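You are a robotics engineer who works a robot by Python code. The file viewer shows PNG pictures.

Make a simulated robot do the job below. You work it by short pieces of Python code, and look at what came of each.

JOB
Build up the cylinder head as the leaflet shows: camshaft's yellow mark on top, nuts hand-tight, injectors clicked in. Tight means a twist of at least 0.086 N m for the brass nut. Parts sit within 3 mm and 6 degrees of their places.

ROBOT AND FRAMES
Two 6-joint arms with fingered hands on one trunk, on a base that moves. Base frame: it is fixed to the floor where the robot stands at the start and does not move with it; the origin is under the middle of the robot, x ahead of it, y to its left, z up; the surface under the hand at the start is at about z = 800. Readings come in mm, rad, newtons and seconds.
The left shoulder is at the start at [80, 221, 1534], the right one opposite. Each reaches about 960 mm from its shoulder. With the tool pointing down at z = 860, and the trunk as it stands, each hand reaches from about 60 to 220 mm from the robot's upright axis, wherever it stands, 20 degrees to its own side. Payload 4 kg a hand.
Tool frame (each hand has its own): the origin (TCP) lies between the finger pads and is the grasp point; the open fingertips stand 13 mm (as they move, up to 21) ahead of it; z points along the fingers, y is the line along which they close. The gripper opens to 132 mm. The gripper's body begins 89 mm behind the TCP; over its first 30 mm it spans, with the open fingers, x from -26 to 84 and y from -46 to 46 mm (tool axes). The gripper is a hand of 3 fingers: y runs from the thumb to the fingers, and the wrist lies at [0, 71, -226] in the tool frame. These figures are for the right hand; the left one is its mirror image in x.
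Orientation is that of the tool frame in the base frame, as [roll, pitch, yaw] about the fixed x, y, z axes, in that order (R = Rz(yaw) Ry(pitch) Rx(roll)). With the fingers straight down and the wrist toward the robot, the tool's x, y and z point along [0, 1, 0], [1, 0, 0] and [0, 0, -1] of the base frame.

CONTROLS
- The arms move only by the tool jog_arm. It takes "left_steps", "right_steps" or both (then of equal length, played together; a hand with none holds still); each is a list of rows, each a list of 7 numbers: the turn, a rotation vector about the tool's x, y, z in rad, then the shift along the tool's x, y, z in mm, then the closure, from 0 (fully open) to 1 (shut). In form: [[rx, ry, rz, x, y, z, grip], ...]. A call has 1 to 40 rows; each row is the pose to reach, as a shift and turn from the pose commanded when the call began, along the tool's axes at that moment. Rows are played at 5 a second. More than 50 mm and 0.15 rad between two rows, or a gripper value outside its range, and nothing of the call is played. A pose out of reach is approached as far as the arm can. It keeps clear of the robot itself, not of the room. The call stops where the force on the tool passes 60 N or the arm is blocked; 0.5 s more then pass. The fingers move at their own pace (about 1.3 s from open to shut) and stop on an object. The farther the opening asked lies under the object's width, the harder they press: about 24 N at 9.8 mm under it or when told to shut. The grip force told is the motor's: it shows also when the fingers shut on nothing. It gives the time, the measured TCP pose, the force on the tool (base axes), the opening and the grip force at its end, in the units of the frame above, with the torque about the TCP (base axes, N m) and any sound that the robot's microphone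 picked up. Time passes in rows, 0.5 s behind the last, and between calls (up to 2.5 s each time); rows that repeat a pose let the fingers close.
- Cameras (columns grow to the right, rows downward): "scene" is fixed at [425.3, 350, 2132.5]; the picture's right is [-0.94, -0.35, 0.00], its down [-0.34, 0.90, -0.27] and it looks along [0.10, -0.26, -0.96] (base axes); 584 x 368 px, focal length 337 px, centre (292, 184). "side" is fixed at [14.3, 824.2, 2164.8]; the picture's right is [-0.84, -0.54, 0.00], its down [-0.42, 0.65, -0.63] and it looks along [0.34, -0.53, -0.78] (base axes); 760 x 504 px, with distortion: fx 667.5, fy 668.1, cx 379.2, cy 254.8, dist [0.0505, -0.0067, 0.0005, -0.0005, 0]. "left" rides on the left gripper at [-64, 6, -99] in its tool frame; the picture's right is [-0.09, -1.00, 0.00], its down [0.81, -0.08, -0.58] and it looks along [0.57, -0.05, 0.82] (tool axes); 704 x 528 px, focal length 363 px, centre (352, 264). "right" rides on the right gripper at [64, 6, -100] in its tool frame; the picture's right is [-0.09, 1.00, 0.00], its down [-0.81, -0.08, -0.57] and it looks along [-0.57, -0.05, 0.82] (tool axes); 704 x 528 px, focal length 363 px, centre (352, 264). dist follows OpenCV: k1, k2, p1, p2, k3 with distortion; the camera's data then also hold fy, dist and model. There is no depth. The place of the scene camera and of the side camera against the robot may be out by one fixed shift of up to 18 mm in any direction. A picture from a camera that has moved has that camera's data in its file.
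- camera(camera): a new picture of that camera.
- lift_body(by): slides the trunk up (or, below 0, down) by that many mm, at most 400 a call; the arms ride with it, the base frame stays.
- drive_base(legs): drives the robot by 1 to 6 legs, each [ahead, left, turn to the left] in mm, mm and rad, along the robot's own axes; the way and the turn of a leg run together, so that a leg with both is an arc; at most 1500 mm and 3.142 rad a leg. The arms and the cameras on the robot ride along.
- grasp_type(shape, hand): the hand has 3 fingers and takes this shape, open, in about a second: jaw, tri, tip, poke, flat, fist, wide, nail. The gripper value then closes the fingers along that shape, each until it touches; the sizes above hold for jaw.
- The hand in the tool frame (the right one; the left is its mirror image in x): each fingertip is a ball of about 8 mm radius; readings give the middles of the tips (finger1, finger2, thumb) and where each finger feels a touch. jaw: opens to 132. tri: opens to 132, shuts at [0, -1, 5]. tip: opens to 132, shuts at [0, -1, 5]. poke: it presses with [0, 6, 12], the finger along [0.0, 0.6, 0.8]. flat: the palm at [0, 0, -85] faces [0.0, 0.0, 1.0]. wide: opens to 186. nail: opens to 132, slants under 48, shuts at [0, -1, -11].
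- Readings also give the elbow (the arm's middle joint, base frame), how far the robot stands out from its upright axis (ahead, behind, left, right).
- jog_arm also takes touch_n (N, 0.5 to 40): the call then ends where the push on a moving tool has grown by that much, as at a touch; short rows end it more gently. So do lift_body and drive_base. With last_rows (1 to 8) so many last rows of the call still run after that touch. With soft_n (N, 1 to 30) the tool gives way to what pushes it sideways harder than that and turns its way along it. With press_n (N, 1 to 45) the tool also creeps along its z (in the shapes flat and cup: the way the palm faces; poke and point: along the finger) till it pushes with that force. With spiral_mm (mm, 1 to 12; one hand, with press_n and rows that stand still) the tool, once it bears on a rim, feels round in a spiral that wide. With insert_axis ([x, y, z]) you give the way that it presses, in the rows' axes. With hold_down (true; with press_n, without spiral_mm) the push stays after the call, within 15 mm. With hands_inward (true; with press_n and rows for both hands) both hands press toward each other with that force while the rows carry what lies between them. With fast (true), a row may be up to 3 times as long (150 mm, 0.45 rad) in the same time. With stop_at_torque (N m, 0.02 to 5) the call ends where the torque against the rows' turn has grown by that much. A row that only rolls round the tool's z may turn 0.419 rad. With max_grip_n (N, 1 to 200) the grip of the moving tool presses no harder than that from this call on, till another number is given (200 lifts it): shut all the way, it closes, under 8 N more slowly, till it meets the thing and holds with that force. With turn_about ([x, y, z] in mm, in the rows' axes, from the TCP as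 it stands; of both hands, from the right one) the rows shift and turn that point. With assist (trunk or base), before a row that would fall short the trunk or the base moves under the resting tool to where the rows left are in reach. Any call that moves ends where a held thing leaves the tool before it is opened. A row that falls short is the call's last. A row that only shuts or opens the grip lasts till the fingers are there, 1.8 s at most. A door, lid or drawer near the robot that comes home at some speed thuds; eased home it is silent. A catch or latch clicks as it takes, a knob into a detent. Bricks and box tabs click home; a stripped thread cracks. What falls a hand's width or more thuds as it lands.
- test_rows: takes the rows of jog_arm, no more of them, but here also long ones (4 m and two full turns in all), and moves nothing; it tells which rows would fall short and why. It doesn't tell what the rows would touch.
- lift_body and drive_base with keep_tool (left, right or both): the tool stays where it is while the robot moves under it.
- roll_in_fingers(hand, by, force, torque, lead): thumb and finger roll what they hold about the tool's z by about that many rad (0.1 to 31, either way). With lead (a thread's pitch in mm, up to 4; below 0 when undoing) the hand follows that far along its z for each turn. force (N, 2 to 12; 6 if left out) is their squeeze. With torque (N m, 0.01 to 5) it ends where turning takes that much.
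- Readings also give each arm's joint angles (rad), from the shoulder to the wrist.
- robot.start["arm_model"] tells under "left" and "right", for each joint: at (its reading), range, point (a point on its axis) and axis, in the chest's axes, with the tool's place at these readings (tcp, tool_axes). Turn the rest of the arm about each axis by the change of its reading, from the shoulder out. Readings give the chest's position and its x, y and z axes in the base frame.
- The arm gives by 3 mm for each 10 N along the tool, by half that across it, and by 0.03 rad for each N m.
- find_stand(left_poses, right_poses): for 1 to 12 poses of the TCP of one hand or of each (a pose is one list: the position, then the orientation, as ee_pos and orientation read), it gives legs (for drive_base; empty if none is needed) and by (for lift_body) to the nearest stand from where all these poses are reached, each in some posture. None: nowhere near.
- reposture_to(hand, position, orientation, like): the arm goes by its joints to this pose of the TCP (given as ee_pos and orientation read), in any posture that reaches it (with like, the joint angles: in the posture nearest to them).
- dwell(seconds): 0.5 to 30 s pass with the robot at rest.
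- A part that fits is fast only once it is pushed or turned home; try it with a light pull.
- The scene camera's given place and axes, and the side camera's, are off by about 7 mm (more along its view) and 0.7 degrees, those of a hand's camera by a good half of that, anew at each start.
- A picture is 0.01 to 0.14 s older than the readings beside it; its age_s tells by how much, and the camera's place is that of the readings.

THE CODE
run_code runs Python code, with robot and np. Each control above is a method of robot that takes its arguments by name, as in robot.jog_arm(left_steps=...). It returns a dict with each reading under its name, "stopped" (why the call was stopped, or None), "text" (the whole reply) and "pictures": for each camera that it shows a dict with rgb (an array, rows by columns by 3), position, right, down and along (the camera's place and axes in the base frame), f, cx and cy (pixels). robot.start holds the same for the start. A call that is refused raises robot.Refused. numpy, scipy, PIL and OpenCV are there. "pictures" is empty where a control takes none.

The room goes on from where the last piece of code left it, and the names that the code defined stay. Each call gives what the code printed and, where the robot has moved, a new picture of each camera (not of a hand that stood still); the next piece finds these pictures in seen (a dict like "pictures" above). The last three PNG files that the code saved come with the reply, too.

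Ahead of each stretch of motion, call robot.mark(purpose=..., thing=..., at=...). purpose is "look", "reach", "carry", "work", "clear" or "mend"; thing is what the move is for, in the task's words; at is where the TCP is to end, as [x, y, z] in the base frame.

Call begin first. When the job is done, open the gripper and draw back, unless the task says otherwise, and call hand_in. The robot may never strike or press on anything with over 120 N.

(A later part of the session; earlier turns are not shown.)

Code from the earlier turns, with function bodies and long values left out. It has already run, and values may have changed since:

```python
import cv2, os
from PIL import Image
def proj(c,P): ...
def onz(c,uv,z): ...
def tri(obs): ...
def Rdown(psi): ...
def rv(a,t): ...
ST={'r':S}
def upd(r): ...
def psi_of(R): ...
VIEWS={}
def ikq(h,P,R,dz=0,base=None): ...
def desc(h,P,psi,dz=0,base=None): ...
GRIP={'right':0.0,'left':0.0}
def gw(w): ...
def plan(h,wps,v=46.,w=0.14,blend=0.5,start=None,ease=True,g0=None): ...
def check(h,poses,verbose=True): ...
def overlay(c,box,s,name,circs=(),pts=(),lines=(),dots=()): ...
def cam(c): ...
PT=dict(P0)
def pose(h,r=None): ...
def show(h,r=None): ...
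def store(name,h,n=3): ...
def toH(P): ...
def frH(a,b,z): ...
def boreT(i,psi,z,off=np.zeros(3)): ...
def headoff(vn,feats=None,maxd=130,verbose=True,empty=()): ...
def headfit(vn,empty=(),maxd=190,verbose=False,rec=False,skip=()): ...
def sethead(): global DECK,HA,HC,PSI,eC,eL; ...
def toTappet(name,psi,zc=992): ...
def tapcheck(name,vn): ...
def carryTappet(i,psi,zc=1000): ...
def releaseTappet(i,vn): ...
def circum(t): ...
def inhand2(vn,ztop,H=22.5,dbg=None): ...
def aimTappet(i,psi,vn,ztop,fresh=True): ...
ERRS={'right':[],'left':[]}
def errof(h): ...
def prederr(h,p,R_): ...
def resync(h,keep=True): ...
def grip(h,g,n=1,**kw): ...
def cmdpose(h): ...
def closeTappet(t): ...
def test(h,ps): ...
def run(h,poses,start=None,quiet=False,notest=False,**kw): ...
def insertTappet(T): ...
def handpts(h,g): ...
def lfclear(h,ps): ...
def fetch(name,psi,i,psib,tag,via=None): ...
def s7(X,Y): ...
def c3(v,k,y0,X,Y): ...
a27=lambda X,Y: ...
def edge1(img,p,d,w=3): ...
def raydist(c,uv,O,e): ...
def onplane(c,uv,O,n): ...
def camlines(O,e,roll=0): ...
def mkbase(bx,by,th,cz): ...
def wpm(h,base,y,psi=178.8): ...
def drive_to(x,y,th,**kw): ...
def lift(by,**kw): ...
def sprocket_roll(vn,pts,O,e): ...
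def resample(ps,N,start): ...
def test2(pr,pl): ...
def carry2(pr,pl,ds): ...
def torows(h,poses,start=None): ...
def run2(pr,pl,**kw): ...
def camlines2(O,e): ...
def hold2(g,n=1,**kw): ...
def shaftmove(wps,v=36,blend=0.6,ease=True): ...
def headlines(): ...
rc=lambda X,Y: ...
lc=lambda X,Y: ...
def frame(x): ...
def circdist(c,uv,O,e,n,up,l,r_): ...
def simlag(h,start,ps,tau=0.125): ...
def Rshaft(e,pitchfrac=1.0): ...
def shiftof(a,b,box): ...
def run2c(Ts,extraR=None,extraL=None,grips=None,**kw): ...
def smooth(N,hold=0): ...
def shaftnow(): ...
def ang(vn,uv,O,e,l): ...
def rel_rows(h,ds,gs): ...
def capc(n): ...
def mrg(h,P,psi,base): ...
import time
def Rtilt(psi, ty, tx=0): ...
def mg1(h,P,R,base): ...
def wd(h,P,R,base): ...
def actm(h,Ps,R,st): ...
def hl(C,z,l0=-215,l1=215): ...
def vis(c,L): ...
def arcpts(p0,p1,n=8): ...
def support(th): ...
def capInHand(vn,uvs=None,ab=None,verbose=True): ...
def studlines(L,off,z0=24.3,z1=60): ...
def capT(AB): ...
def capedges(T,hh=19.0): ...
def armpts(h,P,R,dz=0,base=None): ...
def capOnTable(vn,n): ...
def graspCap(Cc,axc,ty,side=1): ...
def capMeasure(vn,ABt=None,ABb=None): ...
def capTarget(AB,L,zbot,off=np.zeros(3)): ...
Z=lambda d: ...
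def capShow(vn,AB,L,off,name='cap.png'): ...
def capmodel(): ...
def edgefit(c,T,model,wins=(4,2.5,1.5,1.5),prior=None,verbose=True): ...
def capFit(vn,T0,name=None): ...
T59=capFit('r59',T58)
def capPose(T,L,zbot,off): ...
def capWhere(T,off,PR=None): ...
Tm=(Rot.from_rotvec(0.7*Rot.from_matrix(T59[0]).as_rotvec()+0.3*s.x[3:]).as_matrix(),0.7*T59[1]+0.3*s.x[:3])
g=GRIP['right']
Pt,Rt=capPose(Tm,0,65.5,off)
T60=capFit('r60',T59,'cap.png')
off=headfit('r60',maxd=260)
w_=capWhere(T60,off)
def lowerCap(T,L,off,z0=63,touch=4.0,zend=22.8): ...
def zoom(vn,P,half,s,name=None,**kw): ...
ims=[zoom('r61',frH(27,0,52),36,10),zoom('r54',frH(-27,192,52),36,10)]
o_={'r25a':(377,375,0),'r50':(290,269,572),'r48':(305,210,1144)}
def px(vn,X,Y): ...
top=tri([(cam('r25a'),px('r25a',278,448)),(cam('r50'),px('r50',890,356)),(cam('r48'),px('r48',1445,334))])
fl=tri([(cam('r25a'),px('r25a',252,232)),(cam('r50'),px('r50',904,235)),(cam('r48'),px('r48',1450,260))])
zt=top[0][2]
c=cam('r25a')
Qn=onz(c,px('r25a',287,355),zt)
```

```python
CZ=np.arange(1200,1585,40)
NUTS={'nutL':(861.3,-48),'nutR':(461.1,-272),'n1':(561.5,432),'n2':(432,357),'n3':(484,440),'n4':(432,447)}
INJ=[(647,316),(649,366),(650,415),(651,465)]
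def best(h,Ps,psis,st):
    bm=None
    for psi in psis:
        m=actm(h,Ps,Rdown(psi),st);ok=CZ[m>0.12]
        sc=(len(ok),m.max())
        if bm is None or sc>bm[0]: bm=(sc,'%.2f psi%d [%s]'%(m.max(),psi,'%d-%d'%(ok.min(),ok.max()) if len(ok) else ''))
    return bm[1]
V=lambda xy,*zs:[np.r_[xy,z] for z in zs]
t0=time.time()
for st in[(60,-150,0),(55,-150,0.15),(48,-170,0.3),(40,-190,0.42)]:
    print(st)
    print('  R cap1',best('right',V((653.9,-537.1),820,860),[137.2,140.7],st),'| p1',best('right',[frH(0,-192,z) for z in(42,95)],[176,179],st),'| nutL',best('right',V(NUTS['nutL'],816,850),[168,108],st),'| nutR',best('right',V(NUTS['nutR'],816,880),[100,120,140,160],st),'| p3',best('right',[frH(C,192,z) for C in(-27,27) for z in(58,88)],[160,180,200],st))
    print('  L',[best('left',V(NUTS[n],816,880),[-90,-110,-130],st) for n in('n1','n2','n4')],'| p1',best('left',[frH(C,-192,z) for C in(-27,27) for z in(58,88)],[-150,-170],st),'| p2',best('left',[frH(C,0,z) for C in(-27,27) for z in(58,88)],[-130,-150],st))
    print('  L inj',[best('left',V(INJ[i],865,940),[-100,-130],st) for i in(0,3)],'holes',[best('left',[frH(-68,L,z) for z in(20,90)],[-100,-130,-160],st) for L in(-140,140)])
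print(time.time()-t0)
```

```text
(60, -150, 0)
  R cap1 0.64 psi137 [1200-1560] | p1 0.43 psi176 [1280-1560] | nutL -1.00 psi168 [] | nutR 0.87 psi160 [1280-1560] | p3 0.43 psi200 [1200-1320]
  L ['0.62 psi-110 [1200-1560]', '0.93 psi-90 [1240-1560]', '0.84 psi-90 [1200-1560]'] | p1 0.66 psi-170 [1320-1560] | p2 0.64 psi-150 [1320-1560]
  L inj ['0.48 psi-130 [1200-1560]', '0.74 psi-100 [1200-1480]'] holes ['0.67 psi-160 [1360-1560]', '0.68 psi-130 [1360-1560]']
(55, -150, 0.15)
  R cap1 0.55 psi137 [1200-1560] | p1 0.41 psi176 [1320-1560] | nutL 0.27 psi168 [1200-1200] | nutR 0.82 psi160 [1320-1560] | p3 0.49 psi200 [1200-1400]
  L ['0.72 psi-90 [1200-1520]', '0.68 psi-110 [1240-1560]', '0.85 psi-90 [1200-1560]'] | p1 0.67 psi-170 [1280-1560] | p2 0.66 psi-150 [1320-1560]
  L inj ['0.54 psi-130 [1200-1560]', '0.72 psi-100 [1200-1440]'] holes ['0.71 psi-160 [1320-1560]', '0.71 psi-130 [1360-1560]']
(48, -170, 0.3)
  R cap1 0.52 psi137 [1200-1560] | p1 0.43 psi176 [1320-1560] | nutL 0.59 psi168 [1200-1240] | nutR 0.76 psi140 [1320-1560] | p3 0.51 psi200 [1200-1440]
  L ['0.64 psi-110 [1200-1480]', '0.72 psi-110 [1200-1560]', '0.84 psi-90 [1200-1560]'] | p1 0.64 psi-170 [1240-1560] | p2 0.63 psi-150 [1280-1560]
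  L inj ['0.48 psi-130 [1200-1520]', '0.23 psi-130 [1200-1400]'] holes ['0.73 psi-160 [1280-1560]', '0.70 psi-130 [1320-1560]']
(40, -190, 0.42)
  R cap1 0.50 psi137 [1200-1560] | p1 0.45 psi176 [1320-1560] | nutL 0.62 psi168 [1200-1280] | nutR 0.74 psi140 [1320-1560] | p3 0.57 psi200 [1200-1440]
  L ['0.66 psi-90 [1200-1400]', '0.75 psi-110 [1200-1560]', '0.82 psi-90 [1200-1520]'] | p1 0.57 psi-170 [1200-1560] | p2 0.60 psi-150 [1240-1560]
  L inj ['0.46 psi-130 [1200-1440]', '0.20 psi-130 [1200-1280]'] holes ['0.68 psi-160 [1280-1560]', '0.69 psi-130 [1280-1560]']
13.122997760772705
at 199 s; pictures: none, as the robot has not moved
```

```python
cur=ST['r']['robot x, y, heading'];D=(38,-178,0.37);Dm=(24,-128,0.66)
path=arcpts(cur,Dm,4)+arcpts(Dm,D,4)
print([(np.round(s,2).tolist(),round(s[0]+support(s[2]))) for s in path])
def ride(P,s0,s1): return np.r_[s1[:2],0]+rv([0,0,1],s1[2]-s0[2])@(P-np.r_[s0[:2],0])
Pre=ride(np.array([650,-530,1003.]),D,cur);print(Pre)
PLf=pose('left')[0]
for s in path: print(np.round(ride(Pre,cur,s)),np.round(ride(PLf,cur,s)),np.round(ride(np.array(ST['r']['left_elbow']),cur,s)))
P,R=pose('right')
ps=plan('right',[(P+[0,-3,42],R,gw(90)),(Pre,Rdown(170),gw(94))],v=40,g0=gw(88));check('right',ps);print(lfclear('right',ps),test('right',ps))
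for p,r_,g in ps: print(np.round(toH(p)),round(psi_of(r_),1),np.round(ikq('right',p,r_)[3]))
def legs(ws):
    x0,y0,t0=ST['r']['robot x, y, heading'];out=[]
    for x,y,th in ws:
        d=th-t0;Dv=np.array([x-x0,y-y0,0.]);k=1 if abs(d)<1e-3 else (d/2)/np.sin(d/2);v=k*rv([0,0,1],-t0-d/2)@Dv
        out.append([float(v[0]),float(v[1]),float(d)]);x0,y0,t0=x,y,th
    return out
print(legs([Dm,D]))
```

```text
[([34.44, -87.87, 0.88], 350), ([31.95, -101.49, 0.81], 350), ([28.47, -114.89, 0.73], 347), ([24.0, -128.0, 0.66], 342), ([28.85, -140.09, 0.59], 346), ([32.82, -152.49, 0.52], 347), ([35.87, -165.15, 0.44], 347), ([38.0, -178.0, 0.37], 345)]
[ 740.42  -28.21 1003.  ]
[ 740.  -94. 1003.] [ 85. 535. 954.] [-71. 136. 958.]
[ 736. -160. 1003.] [129. 516. 954.] [-56. 129. 958.]
[ 726. -226. 1003.] [171. 494. 954.] [-42. 122. 958.]
[ 711. -290. 1003.] [211. 469. 954.] [-29. 113. 958.]
[ 702. -352. 1003.] [258. 442. 954.] [ -7. 105. 958.]
[ 689. -412. 1003.] [304. 411. 954.] [ 15.  94. 958.]
[ 672. -472. 1003.] [347. 377. 954.] [ 36.  82. 959.]
[ 650. -530. 1003.] [388. 340. 954.] [ 56.  69. 958.]
6 rows; min margin 0.17 j6 at row 5; elbow min 963; max joint step 0.10
67.3945768804798 True
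[ 5. -0. 66.] 171.7 [ 320. -114.  963.]
[17. -6. 87.] 171.5 [ 345. -106.  968.]
[ 44. -15.  93.] 171.1 [370. -99. 976.]
[ 75. -24.  96.] 170.6 [394. -94. 984.]
[107. -34.  99.] 170.2 [417. -90. 994.]
[119. -38. 100.] 170.0 [426. -88. 998.]
[[-47.37516911929689, -28.721227134621834, -0.29699999999999993], [-12.48635262664753, -50.58720373688736, -0.29000000000000004]]
at 199 s; pictures: scene, side
```

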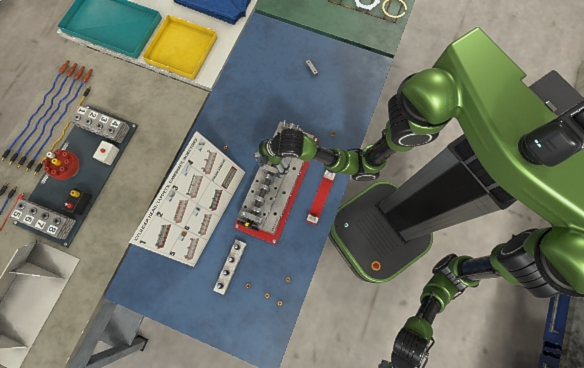

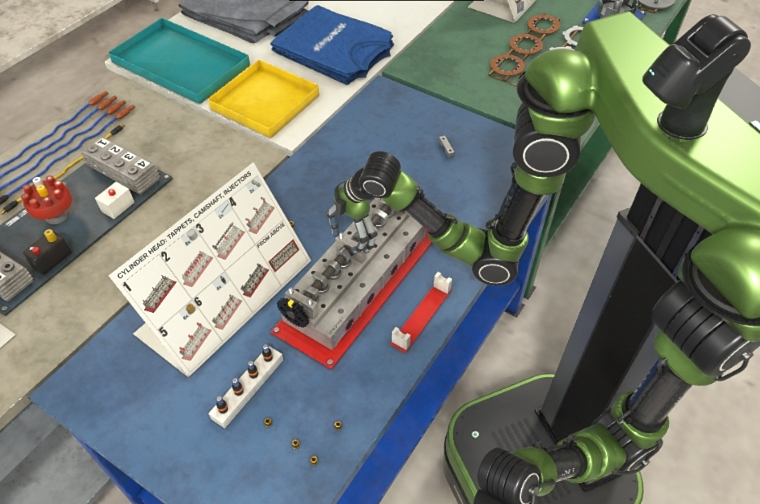

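```python
robot.mark(purpose='clear',thing='cap',at=[float(x) for x in np.round(Pre)])
r=grip('right',gw(88),1)
r=run('right',ps)
robot.mark(purpose='reach',thing='cap',at=[654,-537,818])
r=upd(robot.drive_base(legs=legs([Dm,D])));print('drive',r['stopped'],r['robot x, y, heading'],r['chest position'],r['clock'])
for h in('right','left'): ERRS[h].clear();resync(h,keep=False);show(h)
store('r62','right');store('l16','left');Cc,axc=capOnTable('r62','cap1')
```

```text
right t 200.3 stop: None P [625.57  13.31 950.38] psi 171.71 z [-0.009, 0.1937] inn [ 0.01  1.03 -0.04] F [-0.3, 0.1, -0.8] T [-0.01, 0.01, -0.03] w 87.9 gf 0.0
   tips [[11.5, 54.2, 5.5], [-11.9, 51.1, 5.0], [-0.1, -52.7, 3.6]] chest z 1335.0 {'left_mean force': [-0.16, -0.17, -0.27], 'right_mean force': [0.09, -0.55, 0.12]}
right t 202.1 stop: None P [ 739.71  -27.88 1003.42] psi 169.94 z [-0.0032, -0.0001] inn [-1.22  0.57  0.72] F [-0.3, -0.8, 0.0] T [0.0, 0.0, 0.04] w 92.7 gf 0.2
   tips [[12.0, 54.3, 5.9], [-12.1, 54.4, 5.0], [0.8, -55.0, 4.5]] chest z 1335.0 {}
drive None [41.9, -176.7, 0.373] [41.9, -177.9, 1334.8] 204.8
right t 204.8 stop: None P [ 650.01 -530.45 1004.  ] psi 135.98 z [-0.0021, 0.001] inn [ 0.09 -0.73 -0.51] F [1.2, -0.2, -0.1] T [0.04, 0.03, 0.01] w 92.7 gf 0.0
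   tips [[12.0, 54.3, 5.9], [-12.1, 54.4, 5.0], [0.8, -55.0, 4.5]] chest z 1334.8 {}
left t 204.8 stop: None P [388.42 340.21 953.55] psi -117.27 z [0.1747, 0.3317] inn [ 0.61 -1.82  0.83] F [0.8, -0.5, -0.2] T [0.02, 0.02, -0.02] w 54.2 gf 0.0
   tips [[-11.8, 35.2, 5.0], [12.1, 35.0, 4.7], [0.2, -36.6, 3.3]] chest z 1334.8 {}
cap1a (array([0.82, 0.49, 0.  ]), array([ 4.48,  0.11, 72.  ]))
cap1b (array([0.86, 0.6 , 0.  ]), array([ 4.47,  0.1 , 72.  ]))
[ 654.73 -536.57  820.31] -39.40612926481621 54.09136169730494
at 205 s; pictures: scene, right, left, side
```

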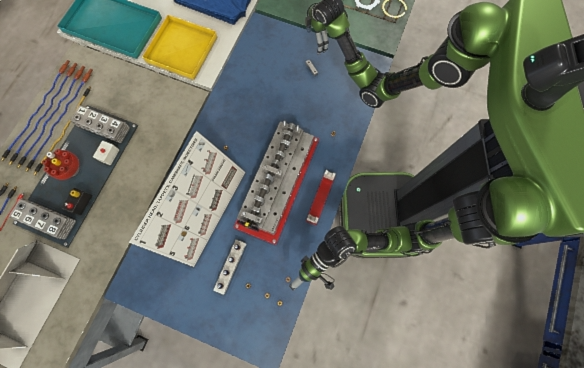

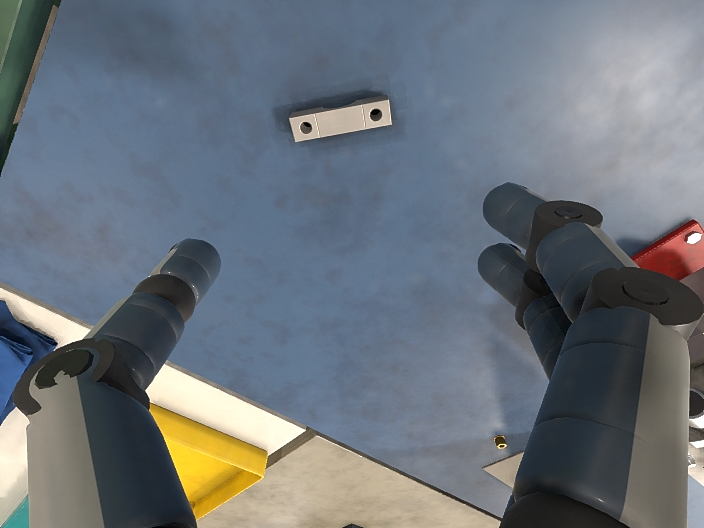

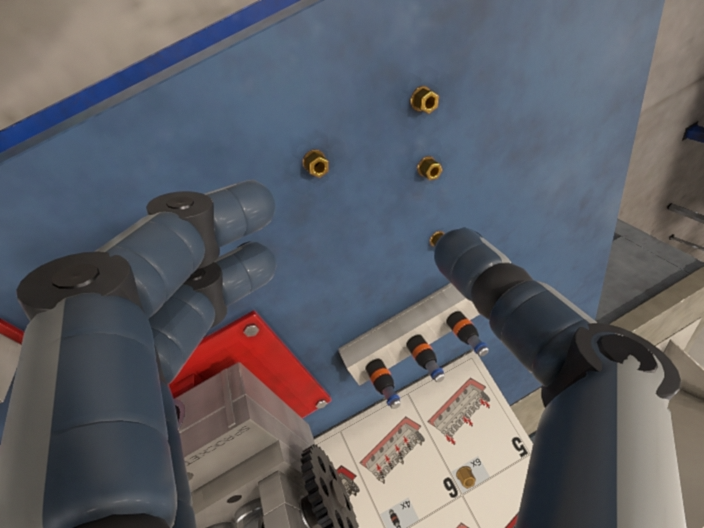

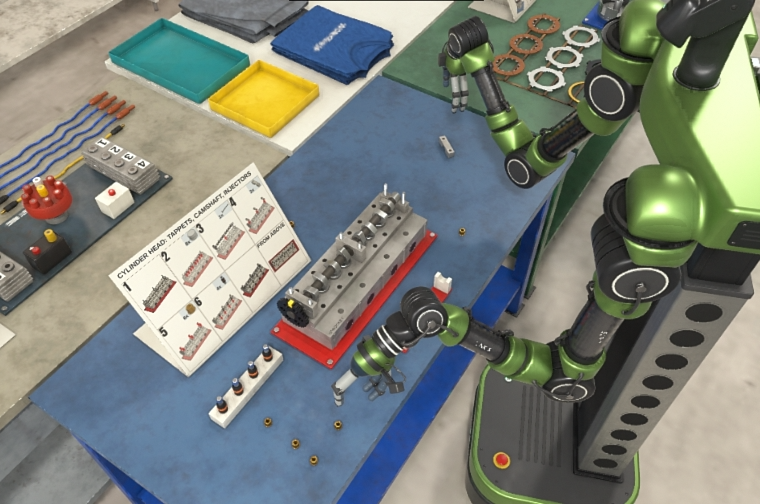

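```python
axc+=180
Rg=Rdown(axc-2.5);G=np.r_[Cc[:2],812.8]-Rg@[1.9,0.8,5.2]
ps=plan('right',[(G+[0,0,30],Rg,gw(93)),(G,Rg,gw(93))],v=42)
ps=ps[:-1]+[(G+[0,0,3],Rg,gw(93)),ps[-1]] if ps[-2][0][2]-G[2]>12 else ps
check('right',ps)
for p,r_,g in ps: print(p,round(psi_of(r_),1),np.round(ikq('right',p,r_)[3]))
r=run('right',ps);store('r63','right')
T63=capFit('r63',(rv([0,0,1],np.radians(-2.5)),np.array([1.9,0.8,-2.3])))
```

```text
7 rows; min margin 0.18 j6 at row 0; elbow min 970; max joint step 0.10
[ 650.95 -531.2   981.69] 136.3 [ 344. -402.  992.]
[ 652.52 -532.45  944.5 ] 136.8 [ 326. -397.  984.]
[ 654.09 -533.7   907.3 ] 137.3 [ 310. -392.  978.]
[ 655.6  -534.9   870.11] 137.8 [ 297. -389.  974.]
[ 656.48 -535.6   832.89] 138.1 [ 287. -386.  971.]
[ 656.6  -535.69  821.  ] 138.1 [ 285. -385.  970.]
[ 656.6  -535.69  818.  ] 138.1 [ 284. -385.  970.]
right t 206.7 stop: None P [ 656.77 -536.19  817.86] psi 138.05 z [-0.0009, 0.0007] inn [ 0.27 -0.78 -0.21] F [-0.3, 0.7, -1.3] T [-0.01, -0.02, 0.01] w 92.7 gf 0.1
   tips [[12.2, 54.4, 5.0], [-12.1, 54.4, 5.0], [0.8, -55.0, 4.5]] chest z 1335.1 {}
{np.str_('bot'): (18, -0.01), np.str_('front'): (24, -0.11), np.str_('back'): (24, -0.0), np.str_('end'): (11, 0.1), np.str_('hole'): (46, -0.0), np.str_('arch'): (16, -0.01)}
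r63 centre in tool [ 2.02  0.88 -3.14] rot(deg) [ 0.12 -0.77 -2.59] | level error: roll -0.8 pitch -0.1 deg
at 207 s; pictures: scene, right, side
```

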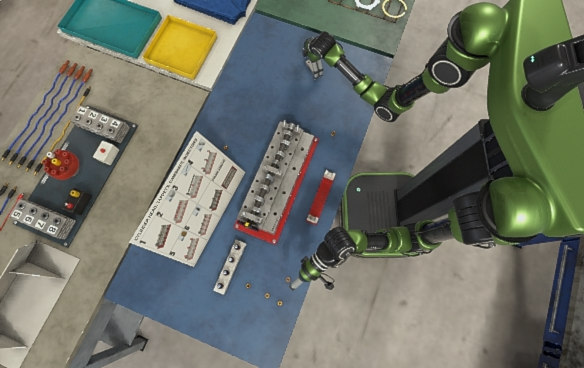

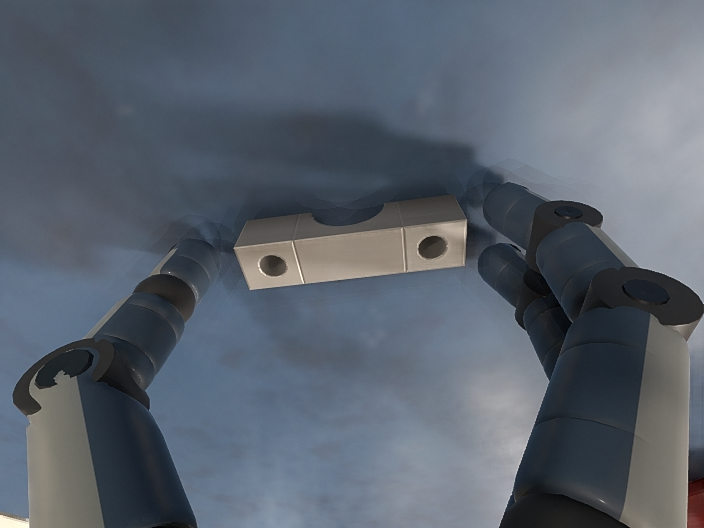

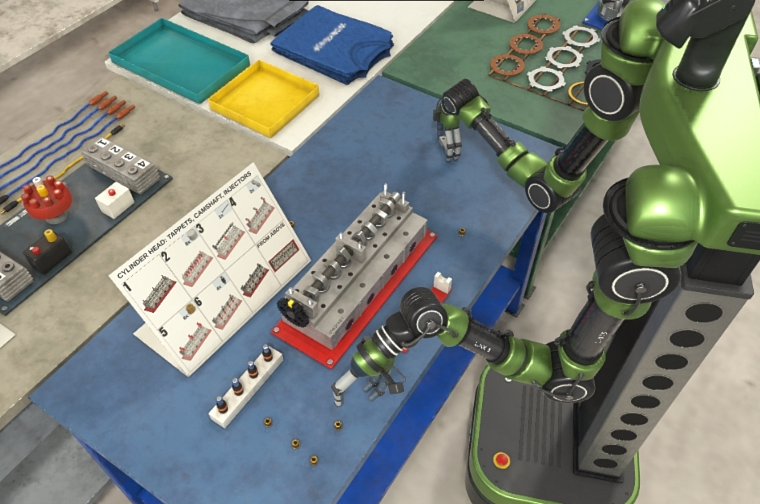

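```python
r=grip('right',gw(58),1,max_grip_n=15)
store('r64','right');T64=capFit('r64',(rv([0,0,1],np.radians(-3.5)),T63[1]+[0.5,3,0]),'cap.png')
Pt,Rt=capPose(T64,-192,70,np.zeros(3));print(Pt,psi_of(Rt),Rt[:,2])
P,R=pose('right');g=GRIP['right']
ps=plan('right',[(P+[0,0,25],R,g),(np.array([636,-330,1000.]),Z(-14)@Rt,g),(Pt+[2,-22,12],Z(-3)@Rt,g),(Pt,Rt,g)],v=42,w=0.135)
check('right',ps);print(test('right',ps))
for p,r_,g in ps: print(np.round(toH(p)),round(psi_of(r_),1),np.round(ikq('right',p,r_)[3]))
```

```text
right t 208.1 stop: None P [ 656.73 -536.18  817.84] psi 138.05 z [-0.001, 0.0007] inn [-0.26  0.07 -0.13] F [-0.6, 0.2, 0.6] T [-0.04, -0.04, -0.01] w 62.8 gf 12.5
   tips [[11.7, 47.6, 4.8], [-11.9, 32.4, 3.9], [-0.2, -38.4, 2.5]] chest z 1335.1 {'left_mean force': [-0.1, 0.17, 0.21], 'right_mean force': [0.13, -0.04, 0.05], 'right_touch': [[11.5, 42.2, 4.6], [-5.7, 33.5, 2.7], [-0.1, -32.5, 3.5]]}
{np.str_('bot'): (20, -0.12), np.str_('front'): (24, -0.12), np.str_('back'): (24, 0.13), np.str_('end'): (8, -0.05), np.str_('hole'): (46, -0.01), np.str_('arch'): (16, -0.07)}
r64 centre in tool [ 2.4   4.52 -3.62] rot(deg) [ 1.37 -1.06 -3.87] | level error: roll -1.0 pitch -1.3 deg
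[ 622.95 -178.06  988.46] 174.95644820101631 [-0.02 -0.02 -1.  ]
12 rows; min margin 0.15 j6 at row 6; elbow min 971; max joint step 0.09
True
[  45. -541.  -64.] 138.7 [ 287. -384.  971.]
[  42. -516.  -37.] 141.5 [ 288. -380.  971.]
[  38. -485.  -12.] 145.0 [ 289. -373.  971.]
[  34. -453.   12.] 148.5 [ 293. -367.  972.]
[  30. -421.   36.] 152.1 [ 300. -360.  974.]
[  27. -390.   60.] 155.6 [ 311. -352.  977.]
[  23. -358.   83.] 159.1 [ 324. -342.  982.]
[  19. -322.   96.] 162.6 [ 331. -330.  985.]
[  14. -283.   97.] 166.0 [ 332. -316.  987.]
[  10. -243.   97.] 169.4 [ 332. -302.  989.]
[   6. -204.   91.] 173.2 [ 330. -290.  990.]
[   5. -190.   85.] 175.0 [ 327. -286.  990.]
at 208 s; pictures: scene, right, side, cap.png
```

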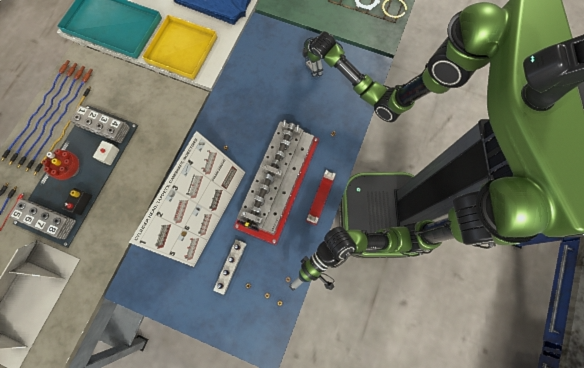

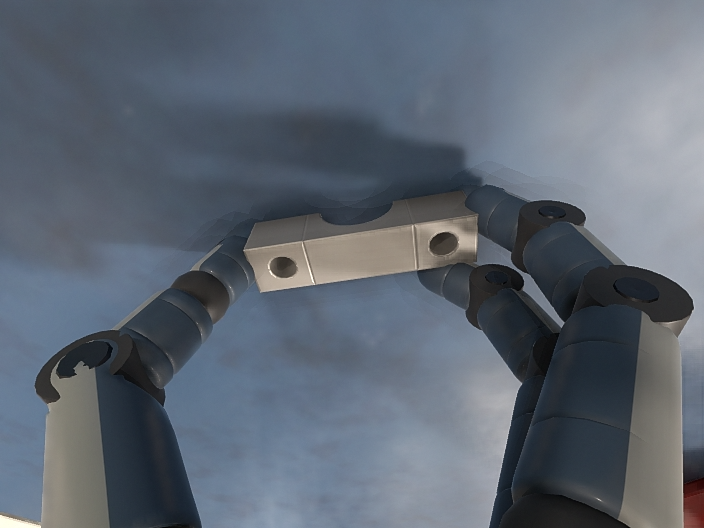

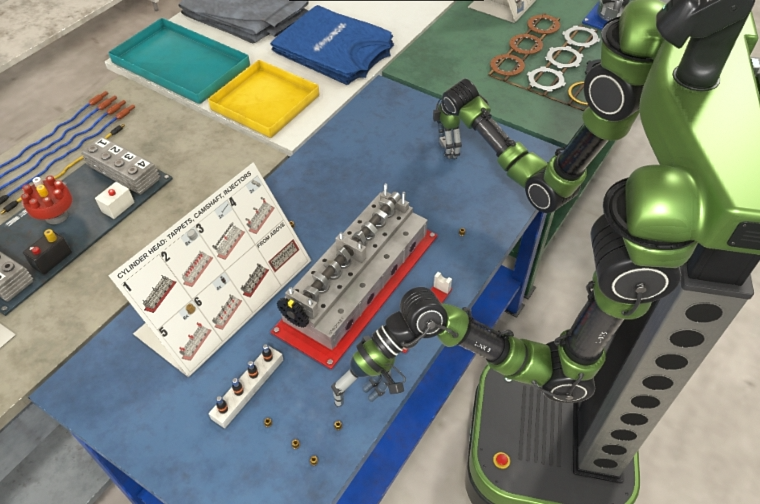

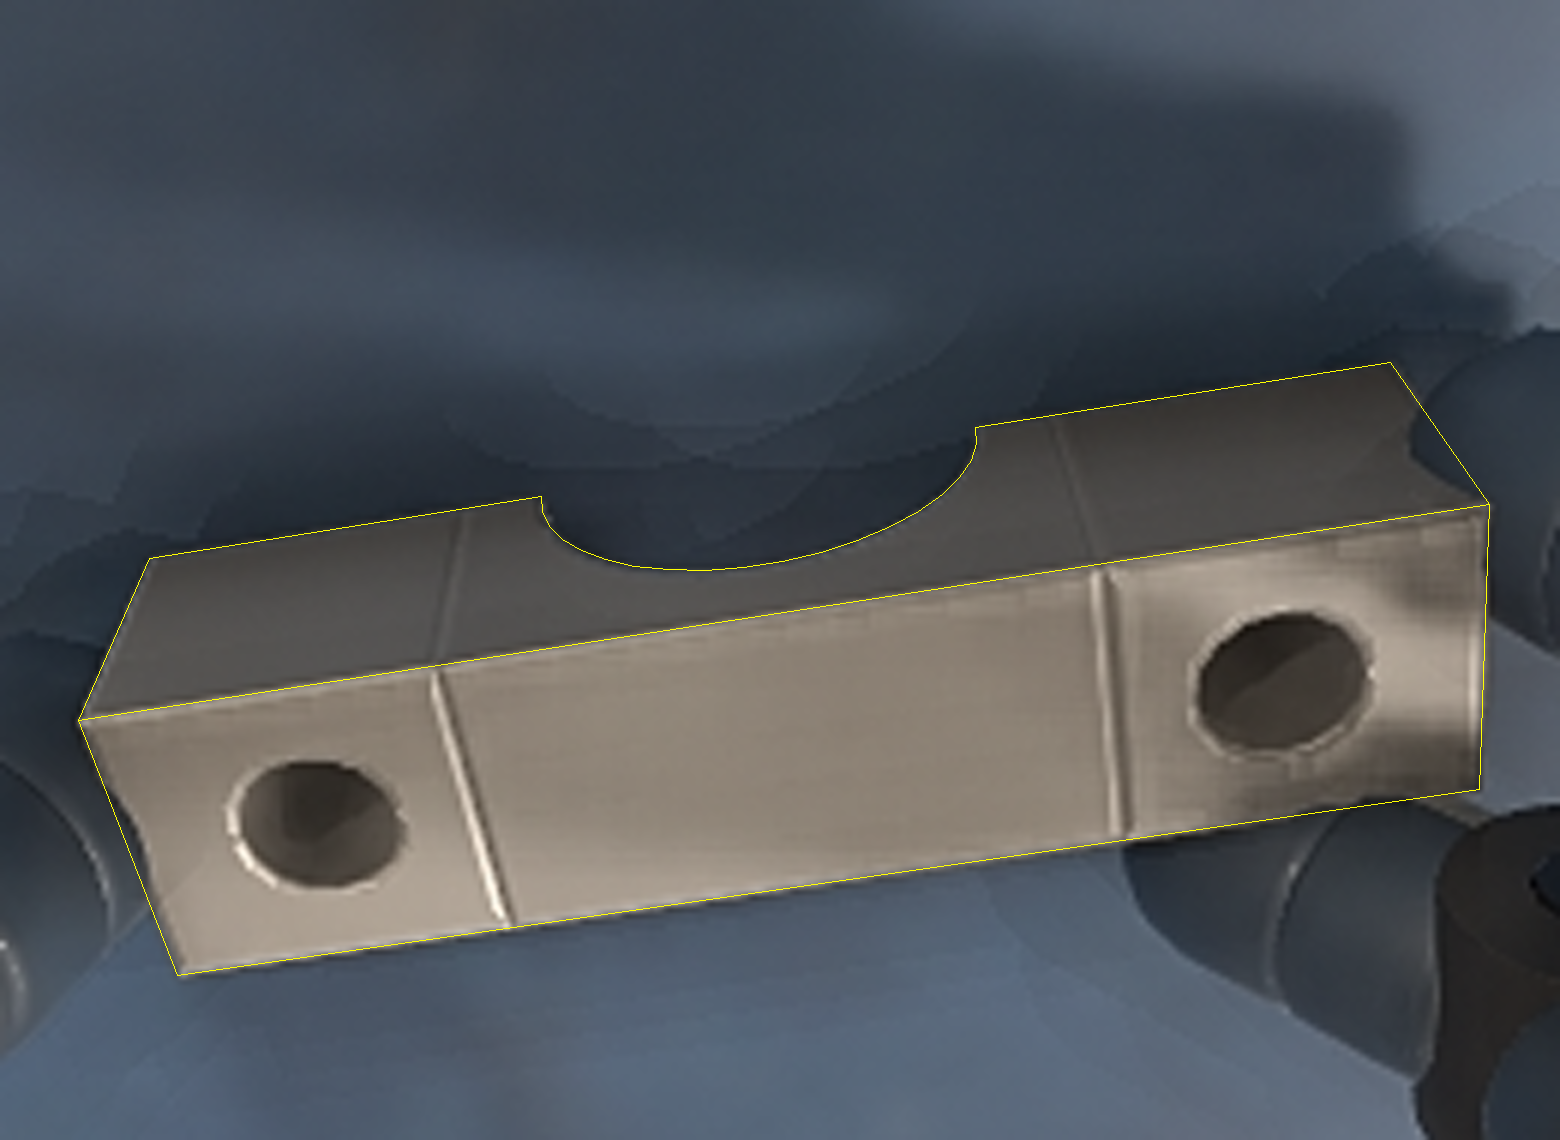

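```python
robot.mark(purpose='carry',thing='cap',at=[float(x) for x in np.round(Pt-[0,0,46])])
r=run('right',ps)
store('r65','right');T65=capFit('r65',T64,'cap.png');off=headfit('r65',maxd=260);w_=capWhere(T65,off);print(w_)
```

```text
right t 211.2 stop: None P [ 624.13 -177.    987.65] psi 174.91 z [-0.0242, -0.0183] inn [ 1.68  1.51 -1.16] F [0.4, -0.6, -0.1] T [0.0, 0.0, 0.02] w 63.1 gf 12.1
   tips [[11.7, 47.6, 4.8], [-11.8, 33.3, 4.7], [0.7, -39.3, 4.1]] chest z 1334.8 {'right_touch': [[11.4, 42.1, 5.0], [-4.9, 33.8, 3.5], [0.6, -33.0, 3.8]]}
{np.str_('bot'): (19, -0.0), np.str_('front'): (23, -0.12), np.str_('back'): (23, -0.26), np.str_('end'): (5, 0.07), np.str_('hole'): (41, -0.0), np.str_('arch'): (13, -0.01)}
r65 centre in tool [ 2.41  4.58 -3.5 ] rot(deg) [ 0.81 -1.11 -4.16] | level error: roll -0.0 pitch 0.5 deg
   headfit [0.1  0.63 0.18] yaw 0.02 deg ['h2a', 'h2b', 'h3a', 'h3b', 'i2', 'i3'] rms 0.22 
[[27.82, -191.43, 68.64], [-26.18, -191.66, 69.13]]
at 211 s; pictures: scene, right, side, cap.png
```

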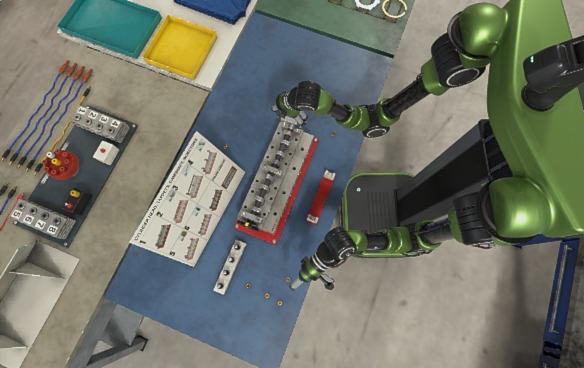

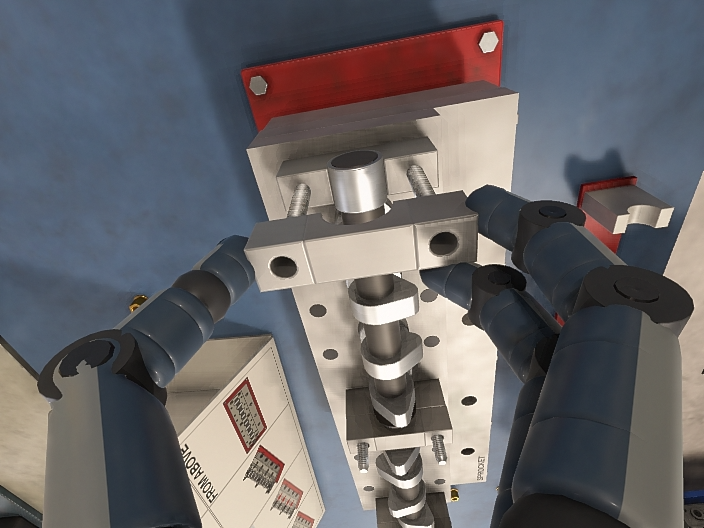

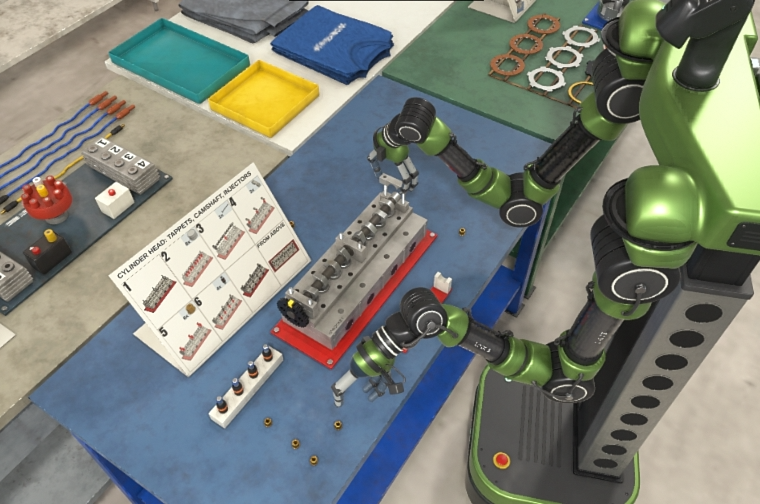

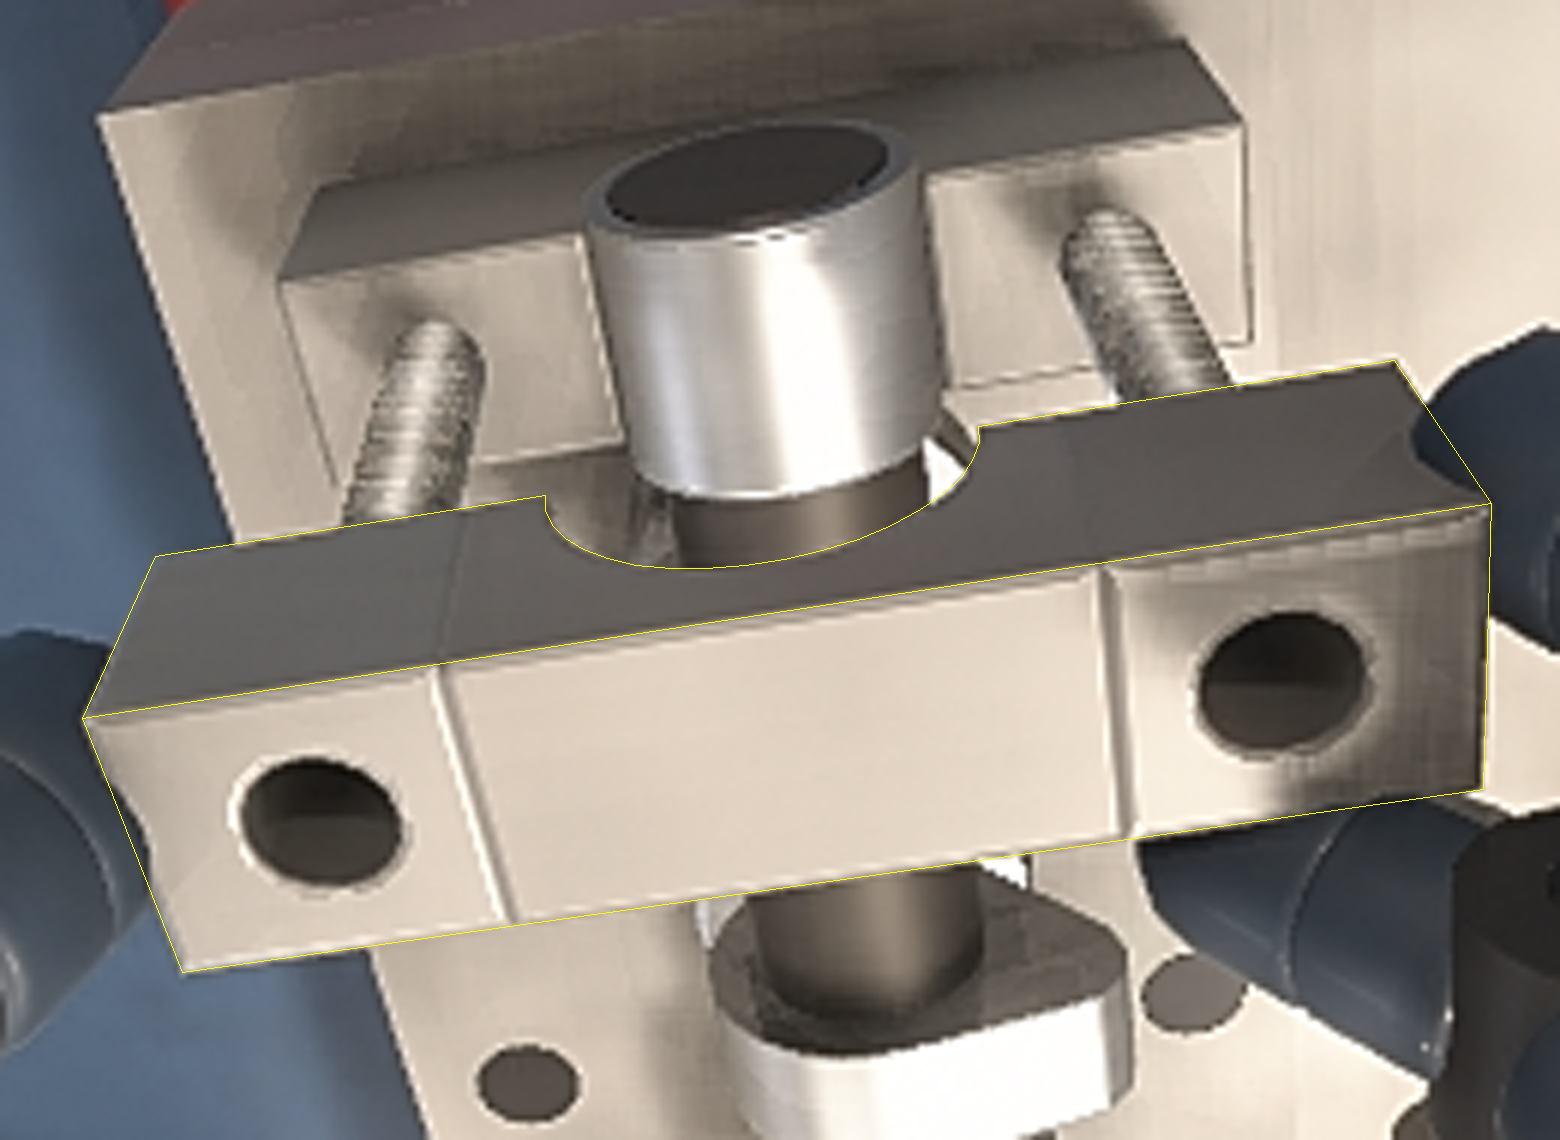

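```python
r=lowerCap(T65,-192,off,z0=65)
store('r66','right');T66=capFit('r66',T65,'cap2.png');off2=headfit('r66',maxd=260);print(capWhere(T66,off2 if off2 is not None else off))
```

```text
right t 214.2 stop: None P [ 622.84 -177.54  942.08] psi 174.69 z [-0.0145, -0.0177] inn [-1.19 -0.3   1.75] F [1.8, 0.3, 2.1] T [-0.01, -0.06, -0.04] w 62.9 gf 12.1
   tips [[11.9, 47.3, 5.5], [-12.5, 33.2, 4.7], [0.7, -39.3, 4.1]] chest z 1334.8 {'right_touch': [[11.0, 42.1, 4.9], [-5.2, 34.2, 3.3], [-0.1, -33.3, 3.9]]}
cap bottom holes at [[26.69, -192.06, 23.29], [-27.31, -192.09, 23.25]]
{np.str_('bot'): (15, -0.11), np.str_('front'): (21, -0.11), np.str_('back'): (19, 0.16), np.str_('end'): (8, -0.0), np.str_('hole'): (35, -0.15), np.str_('arch'): (13, -0.14)}
r66 centre in tool [ 1.98  4.1  -2.97] rot(deg) [ 1.07 -1.57 -3.91] | level error: roll -0.5 pitch -0.3 deg
   headfit [ 0.31  0.28 -0.97] yaw -0.16 deg ['h2a', 'h2b', 'h3a', 'h3b', 'h4a', 'i1', 'i2', 'i3'] rms 0.35 
[[27.08, -191.31, 24.03], [-26.92, -191.09, 23.73]]
at 214 s; pictures: scene, right, side, cap2.png
```

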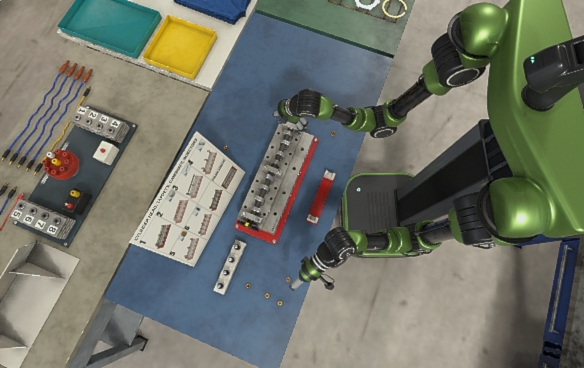

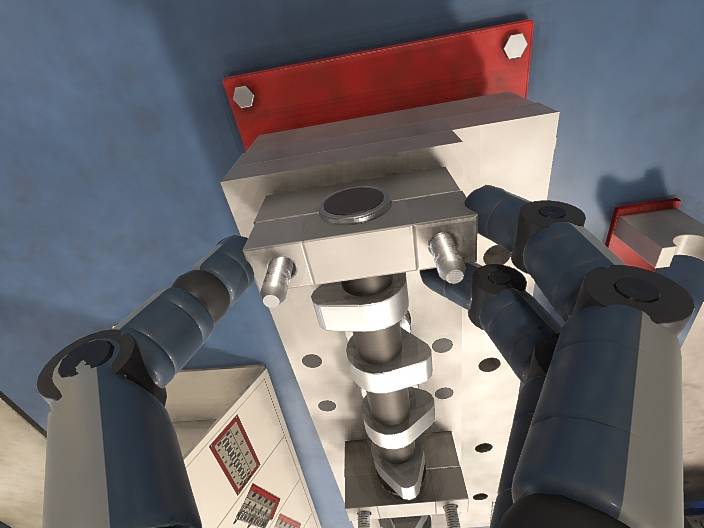

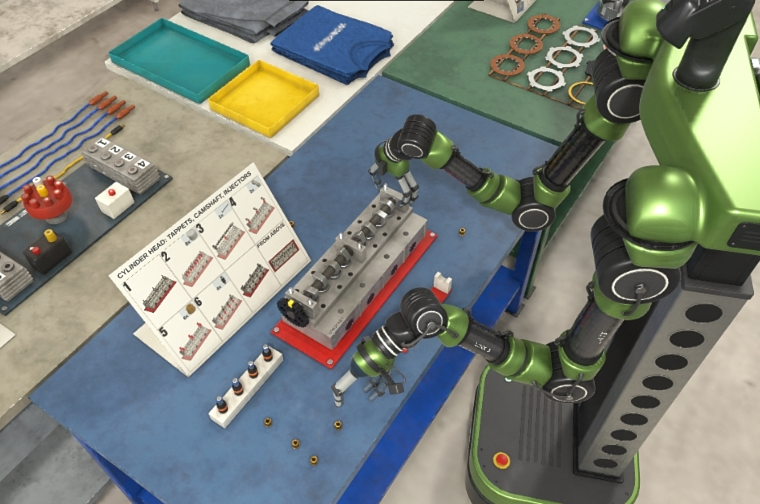

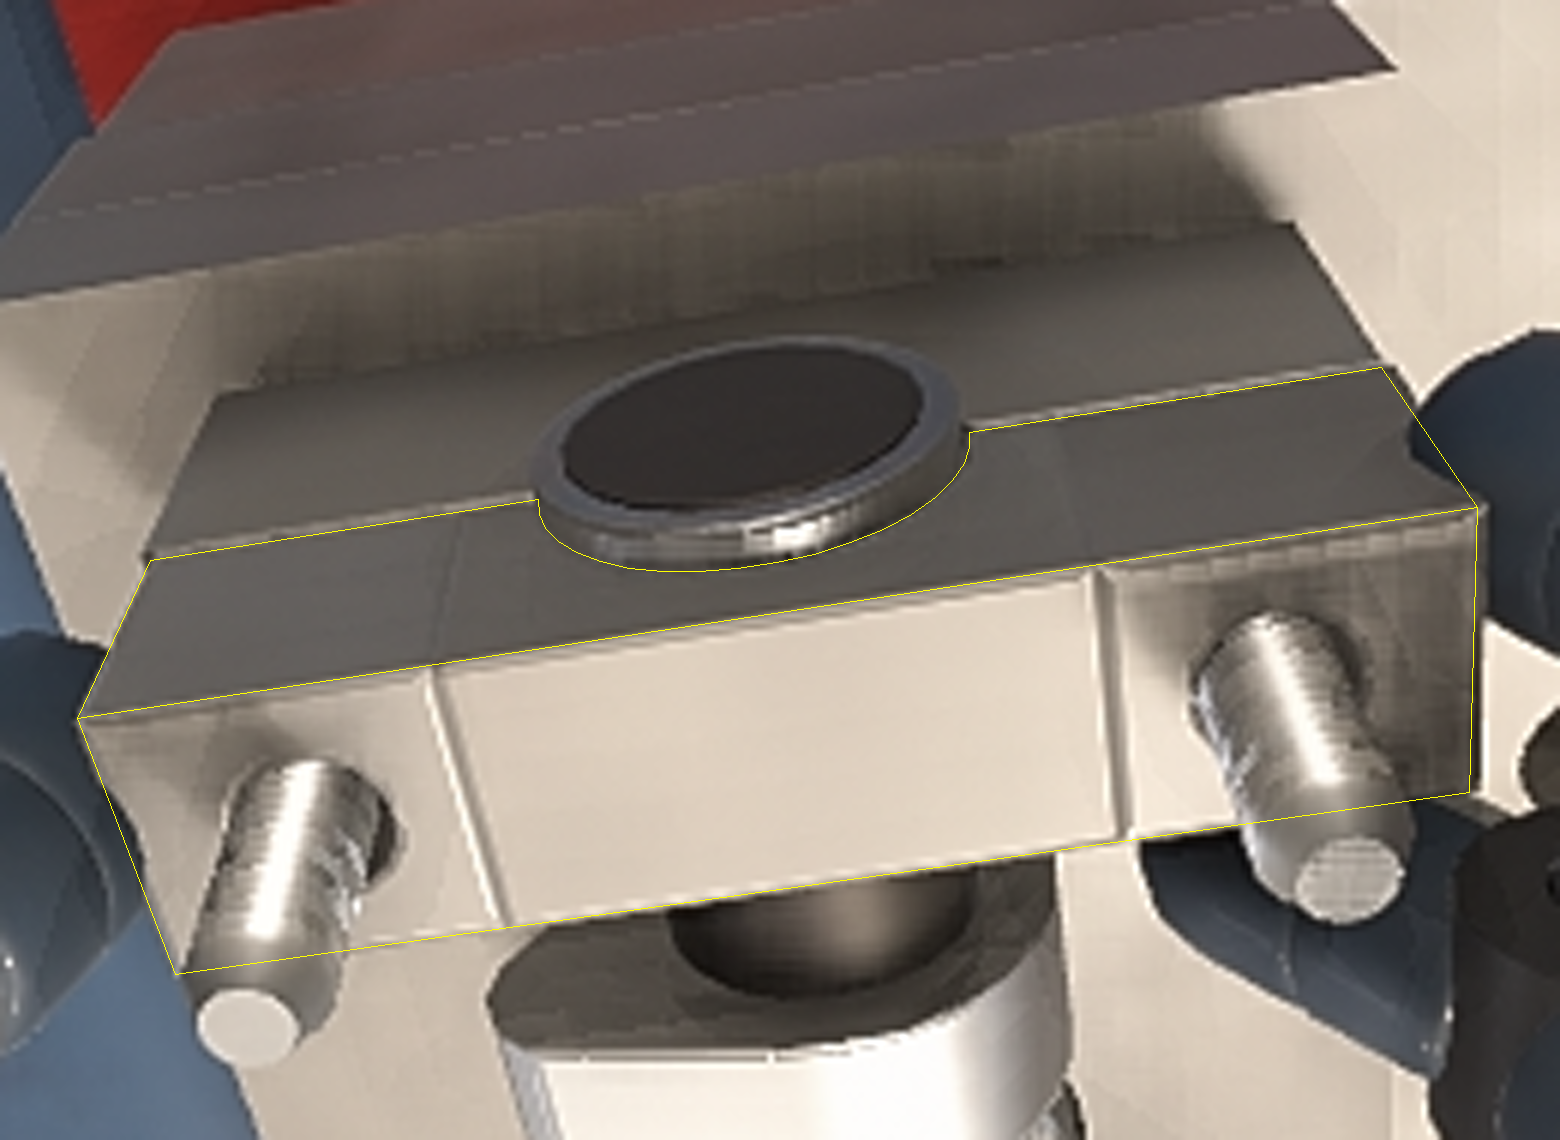

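```python
def viewsOf(P,hands=('right','left'),maxd=400):
    out=[]
    for vn,v in VIEWS.items():
        if v['hand'] not in hands: continue
        c=cam(vn);d=P-c['position']
        if d@c['along']<20: continue
        uv=proj(c,P)[0]
        if 20<uv[0]<684 and 20<uv[1]<508 and np.linalg.norm(d)<maxd:
            x,y=int(uv[0]),int(uv[1]);pt=c['rgb'][y-10:y+10,x-10:x+10].astype(int);gold=((pt[...,0]-pt[...,2])>45).sum()
            out.append((round(np.linalg.norm(d)),vn,int(gold)))
    return sorted(out)
def montage(P,vns,name,half=22,s=10,**kw):
    ims=[]
    for vn in vns:
        i=zoom(vn,P,half,s,**kw);n=2*half*s;i=cv2.copyMakeBorder(i,0,n-i.shape[0],0,n-i.shape[1],cv2.BORDER_CONSTANT);cv2.putText(i,vn,(5,22),0,0.8,(255,255,255),2);ims.append(i)
    while len(ims)%4 and len(ims)>4: ims.append(0*ims[0])
    Image.fromarray(np.vstack([np.hstack(ims[i:i+4]) for i in range(0,len(ims),4)])).save(name)
vs=viewsOf(PT['nutR']);print(vs);montage(PT['nutR'],[v[1] for v in vs if v[2]>10][:8],'nR.png')
vs=viewsOf(PT['nutL']);print(vs);montage(PT['nutL'],[v[1] for v in vs if v[2]>10][:8],'nL.png')
```

```text
[(171, 'r15a', 0), (277, 'r19', 0)]
Traceback (most recent call last):
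  File "code123", line 18, in <module>
    vs=viewsOf(PT['nutR']);print(vs);montage(PT['nutR'],[v[1] for v in vs if v[2]>10][:8],'nR.png')
                                     ~~~~~~~^^^^^^^^^^^^^^^^^^^^^^^^^^^^^^^^^^^^^^^^^^^^^^^^^^^^^^^
  File "code123", line 17, in montage
    Image.fromarray(np.vstack([np.hstack(ims[i:i+4]) for i in range(0,len(ims),4)])).save(name)
                    ~~~~~~~~~^^^^^^^^^^^^^^^^^^^^^^^^^^^^^^^^^^^^^^^^^^^^^^^^^^^^^^
ValueError: need at least one array to concatenate
at 214 s; pictures: none, as the robot has not moved
```

```python
P,R=pose('right');HN=np.array([461,-272,885.])
ps=plan('right',[(P+[0,0,48],R,gw(92)),(np.array([545,-235,990.]),Rdown(158),gw(110)),(HN,Rdown(140),gw(130))],v=44,g0=gw(88));check('right',ps);ok=test('right',ps)
for p,r_,g in ps: print(np.round(toH(p)),round(psi_of(r_),1),round(132*(1-g)),np.round(ikq('right',p,r_)[3]))
for psi in(110,125,140,155,170): print(psi,desc('right',np.array([461,-272,816.]),psi),test('right',[(np.array([461,-272,816.]),Rdown(psi),0.5)]))
```

```text
8 rows; min margin 0.10 j5 at row 3; elbow min 958; max joint step 0.14
[   3. -190.   62.] 174.4 90 [ 311. -293.  983.]
[ -11. -202.   84.] 171.3 95 [ 313. -293.  983.]
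[ -41. -224.   87.] 164.8 103 [ 291. -304.  975.]
[ -71. -246.   80.] 158.2 110 [ 263. -318.  967.]
[ -97. -260.   55.] 152.6 116 [ 226. -336.  960.]
[-122. -271.   25.] 147.3 122 [ 188. -357.  958.]
[-146. -283.   -6.] 142.1 128 [ 153. -378.  961.]
[-155. -287.  -18.] 140.0 130 [ 140. -386.  963.]
110 0.05j5 e961 True
125 0.22j5 e964 True
140 0.34j3 e968 True
155 0.30j3 e972 True
170 0.28j3 e976 True
at 214 s; pictures: scene, side
```

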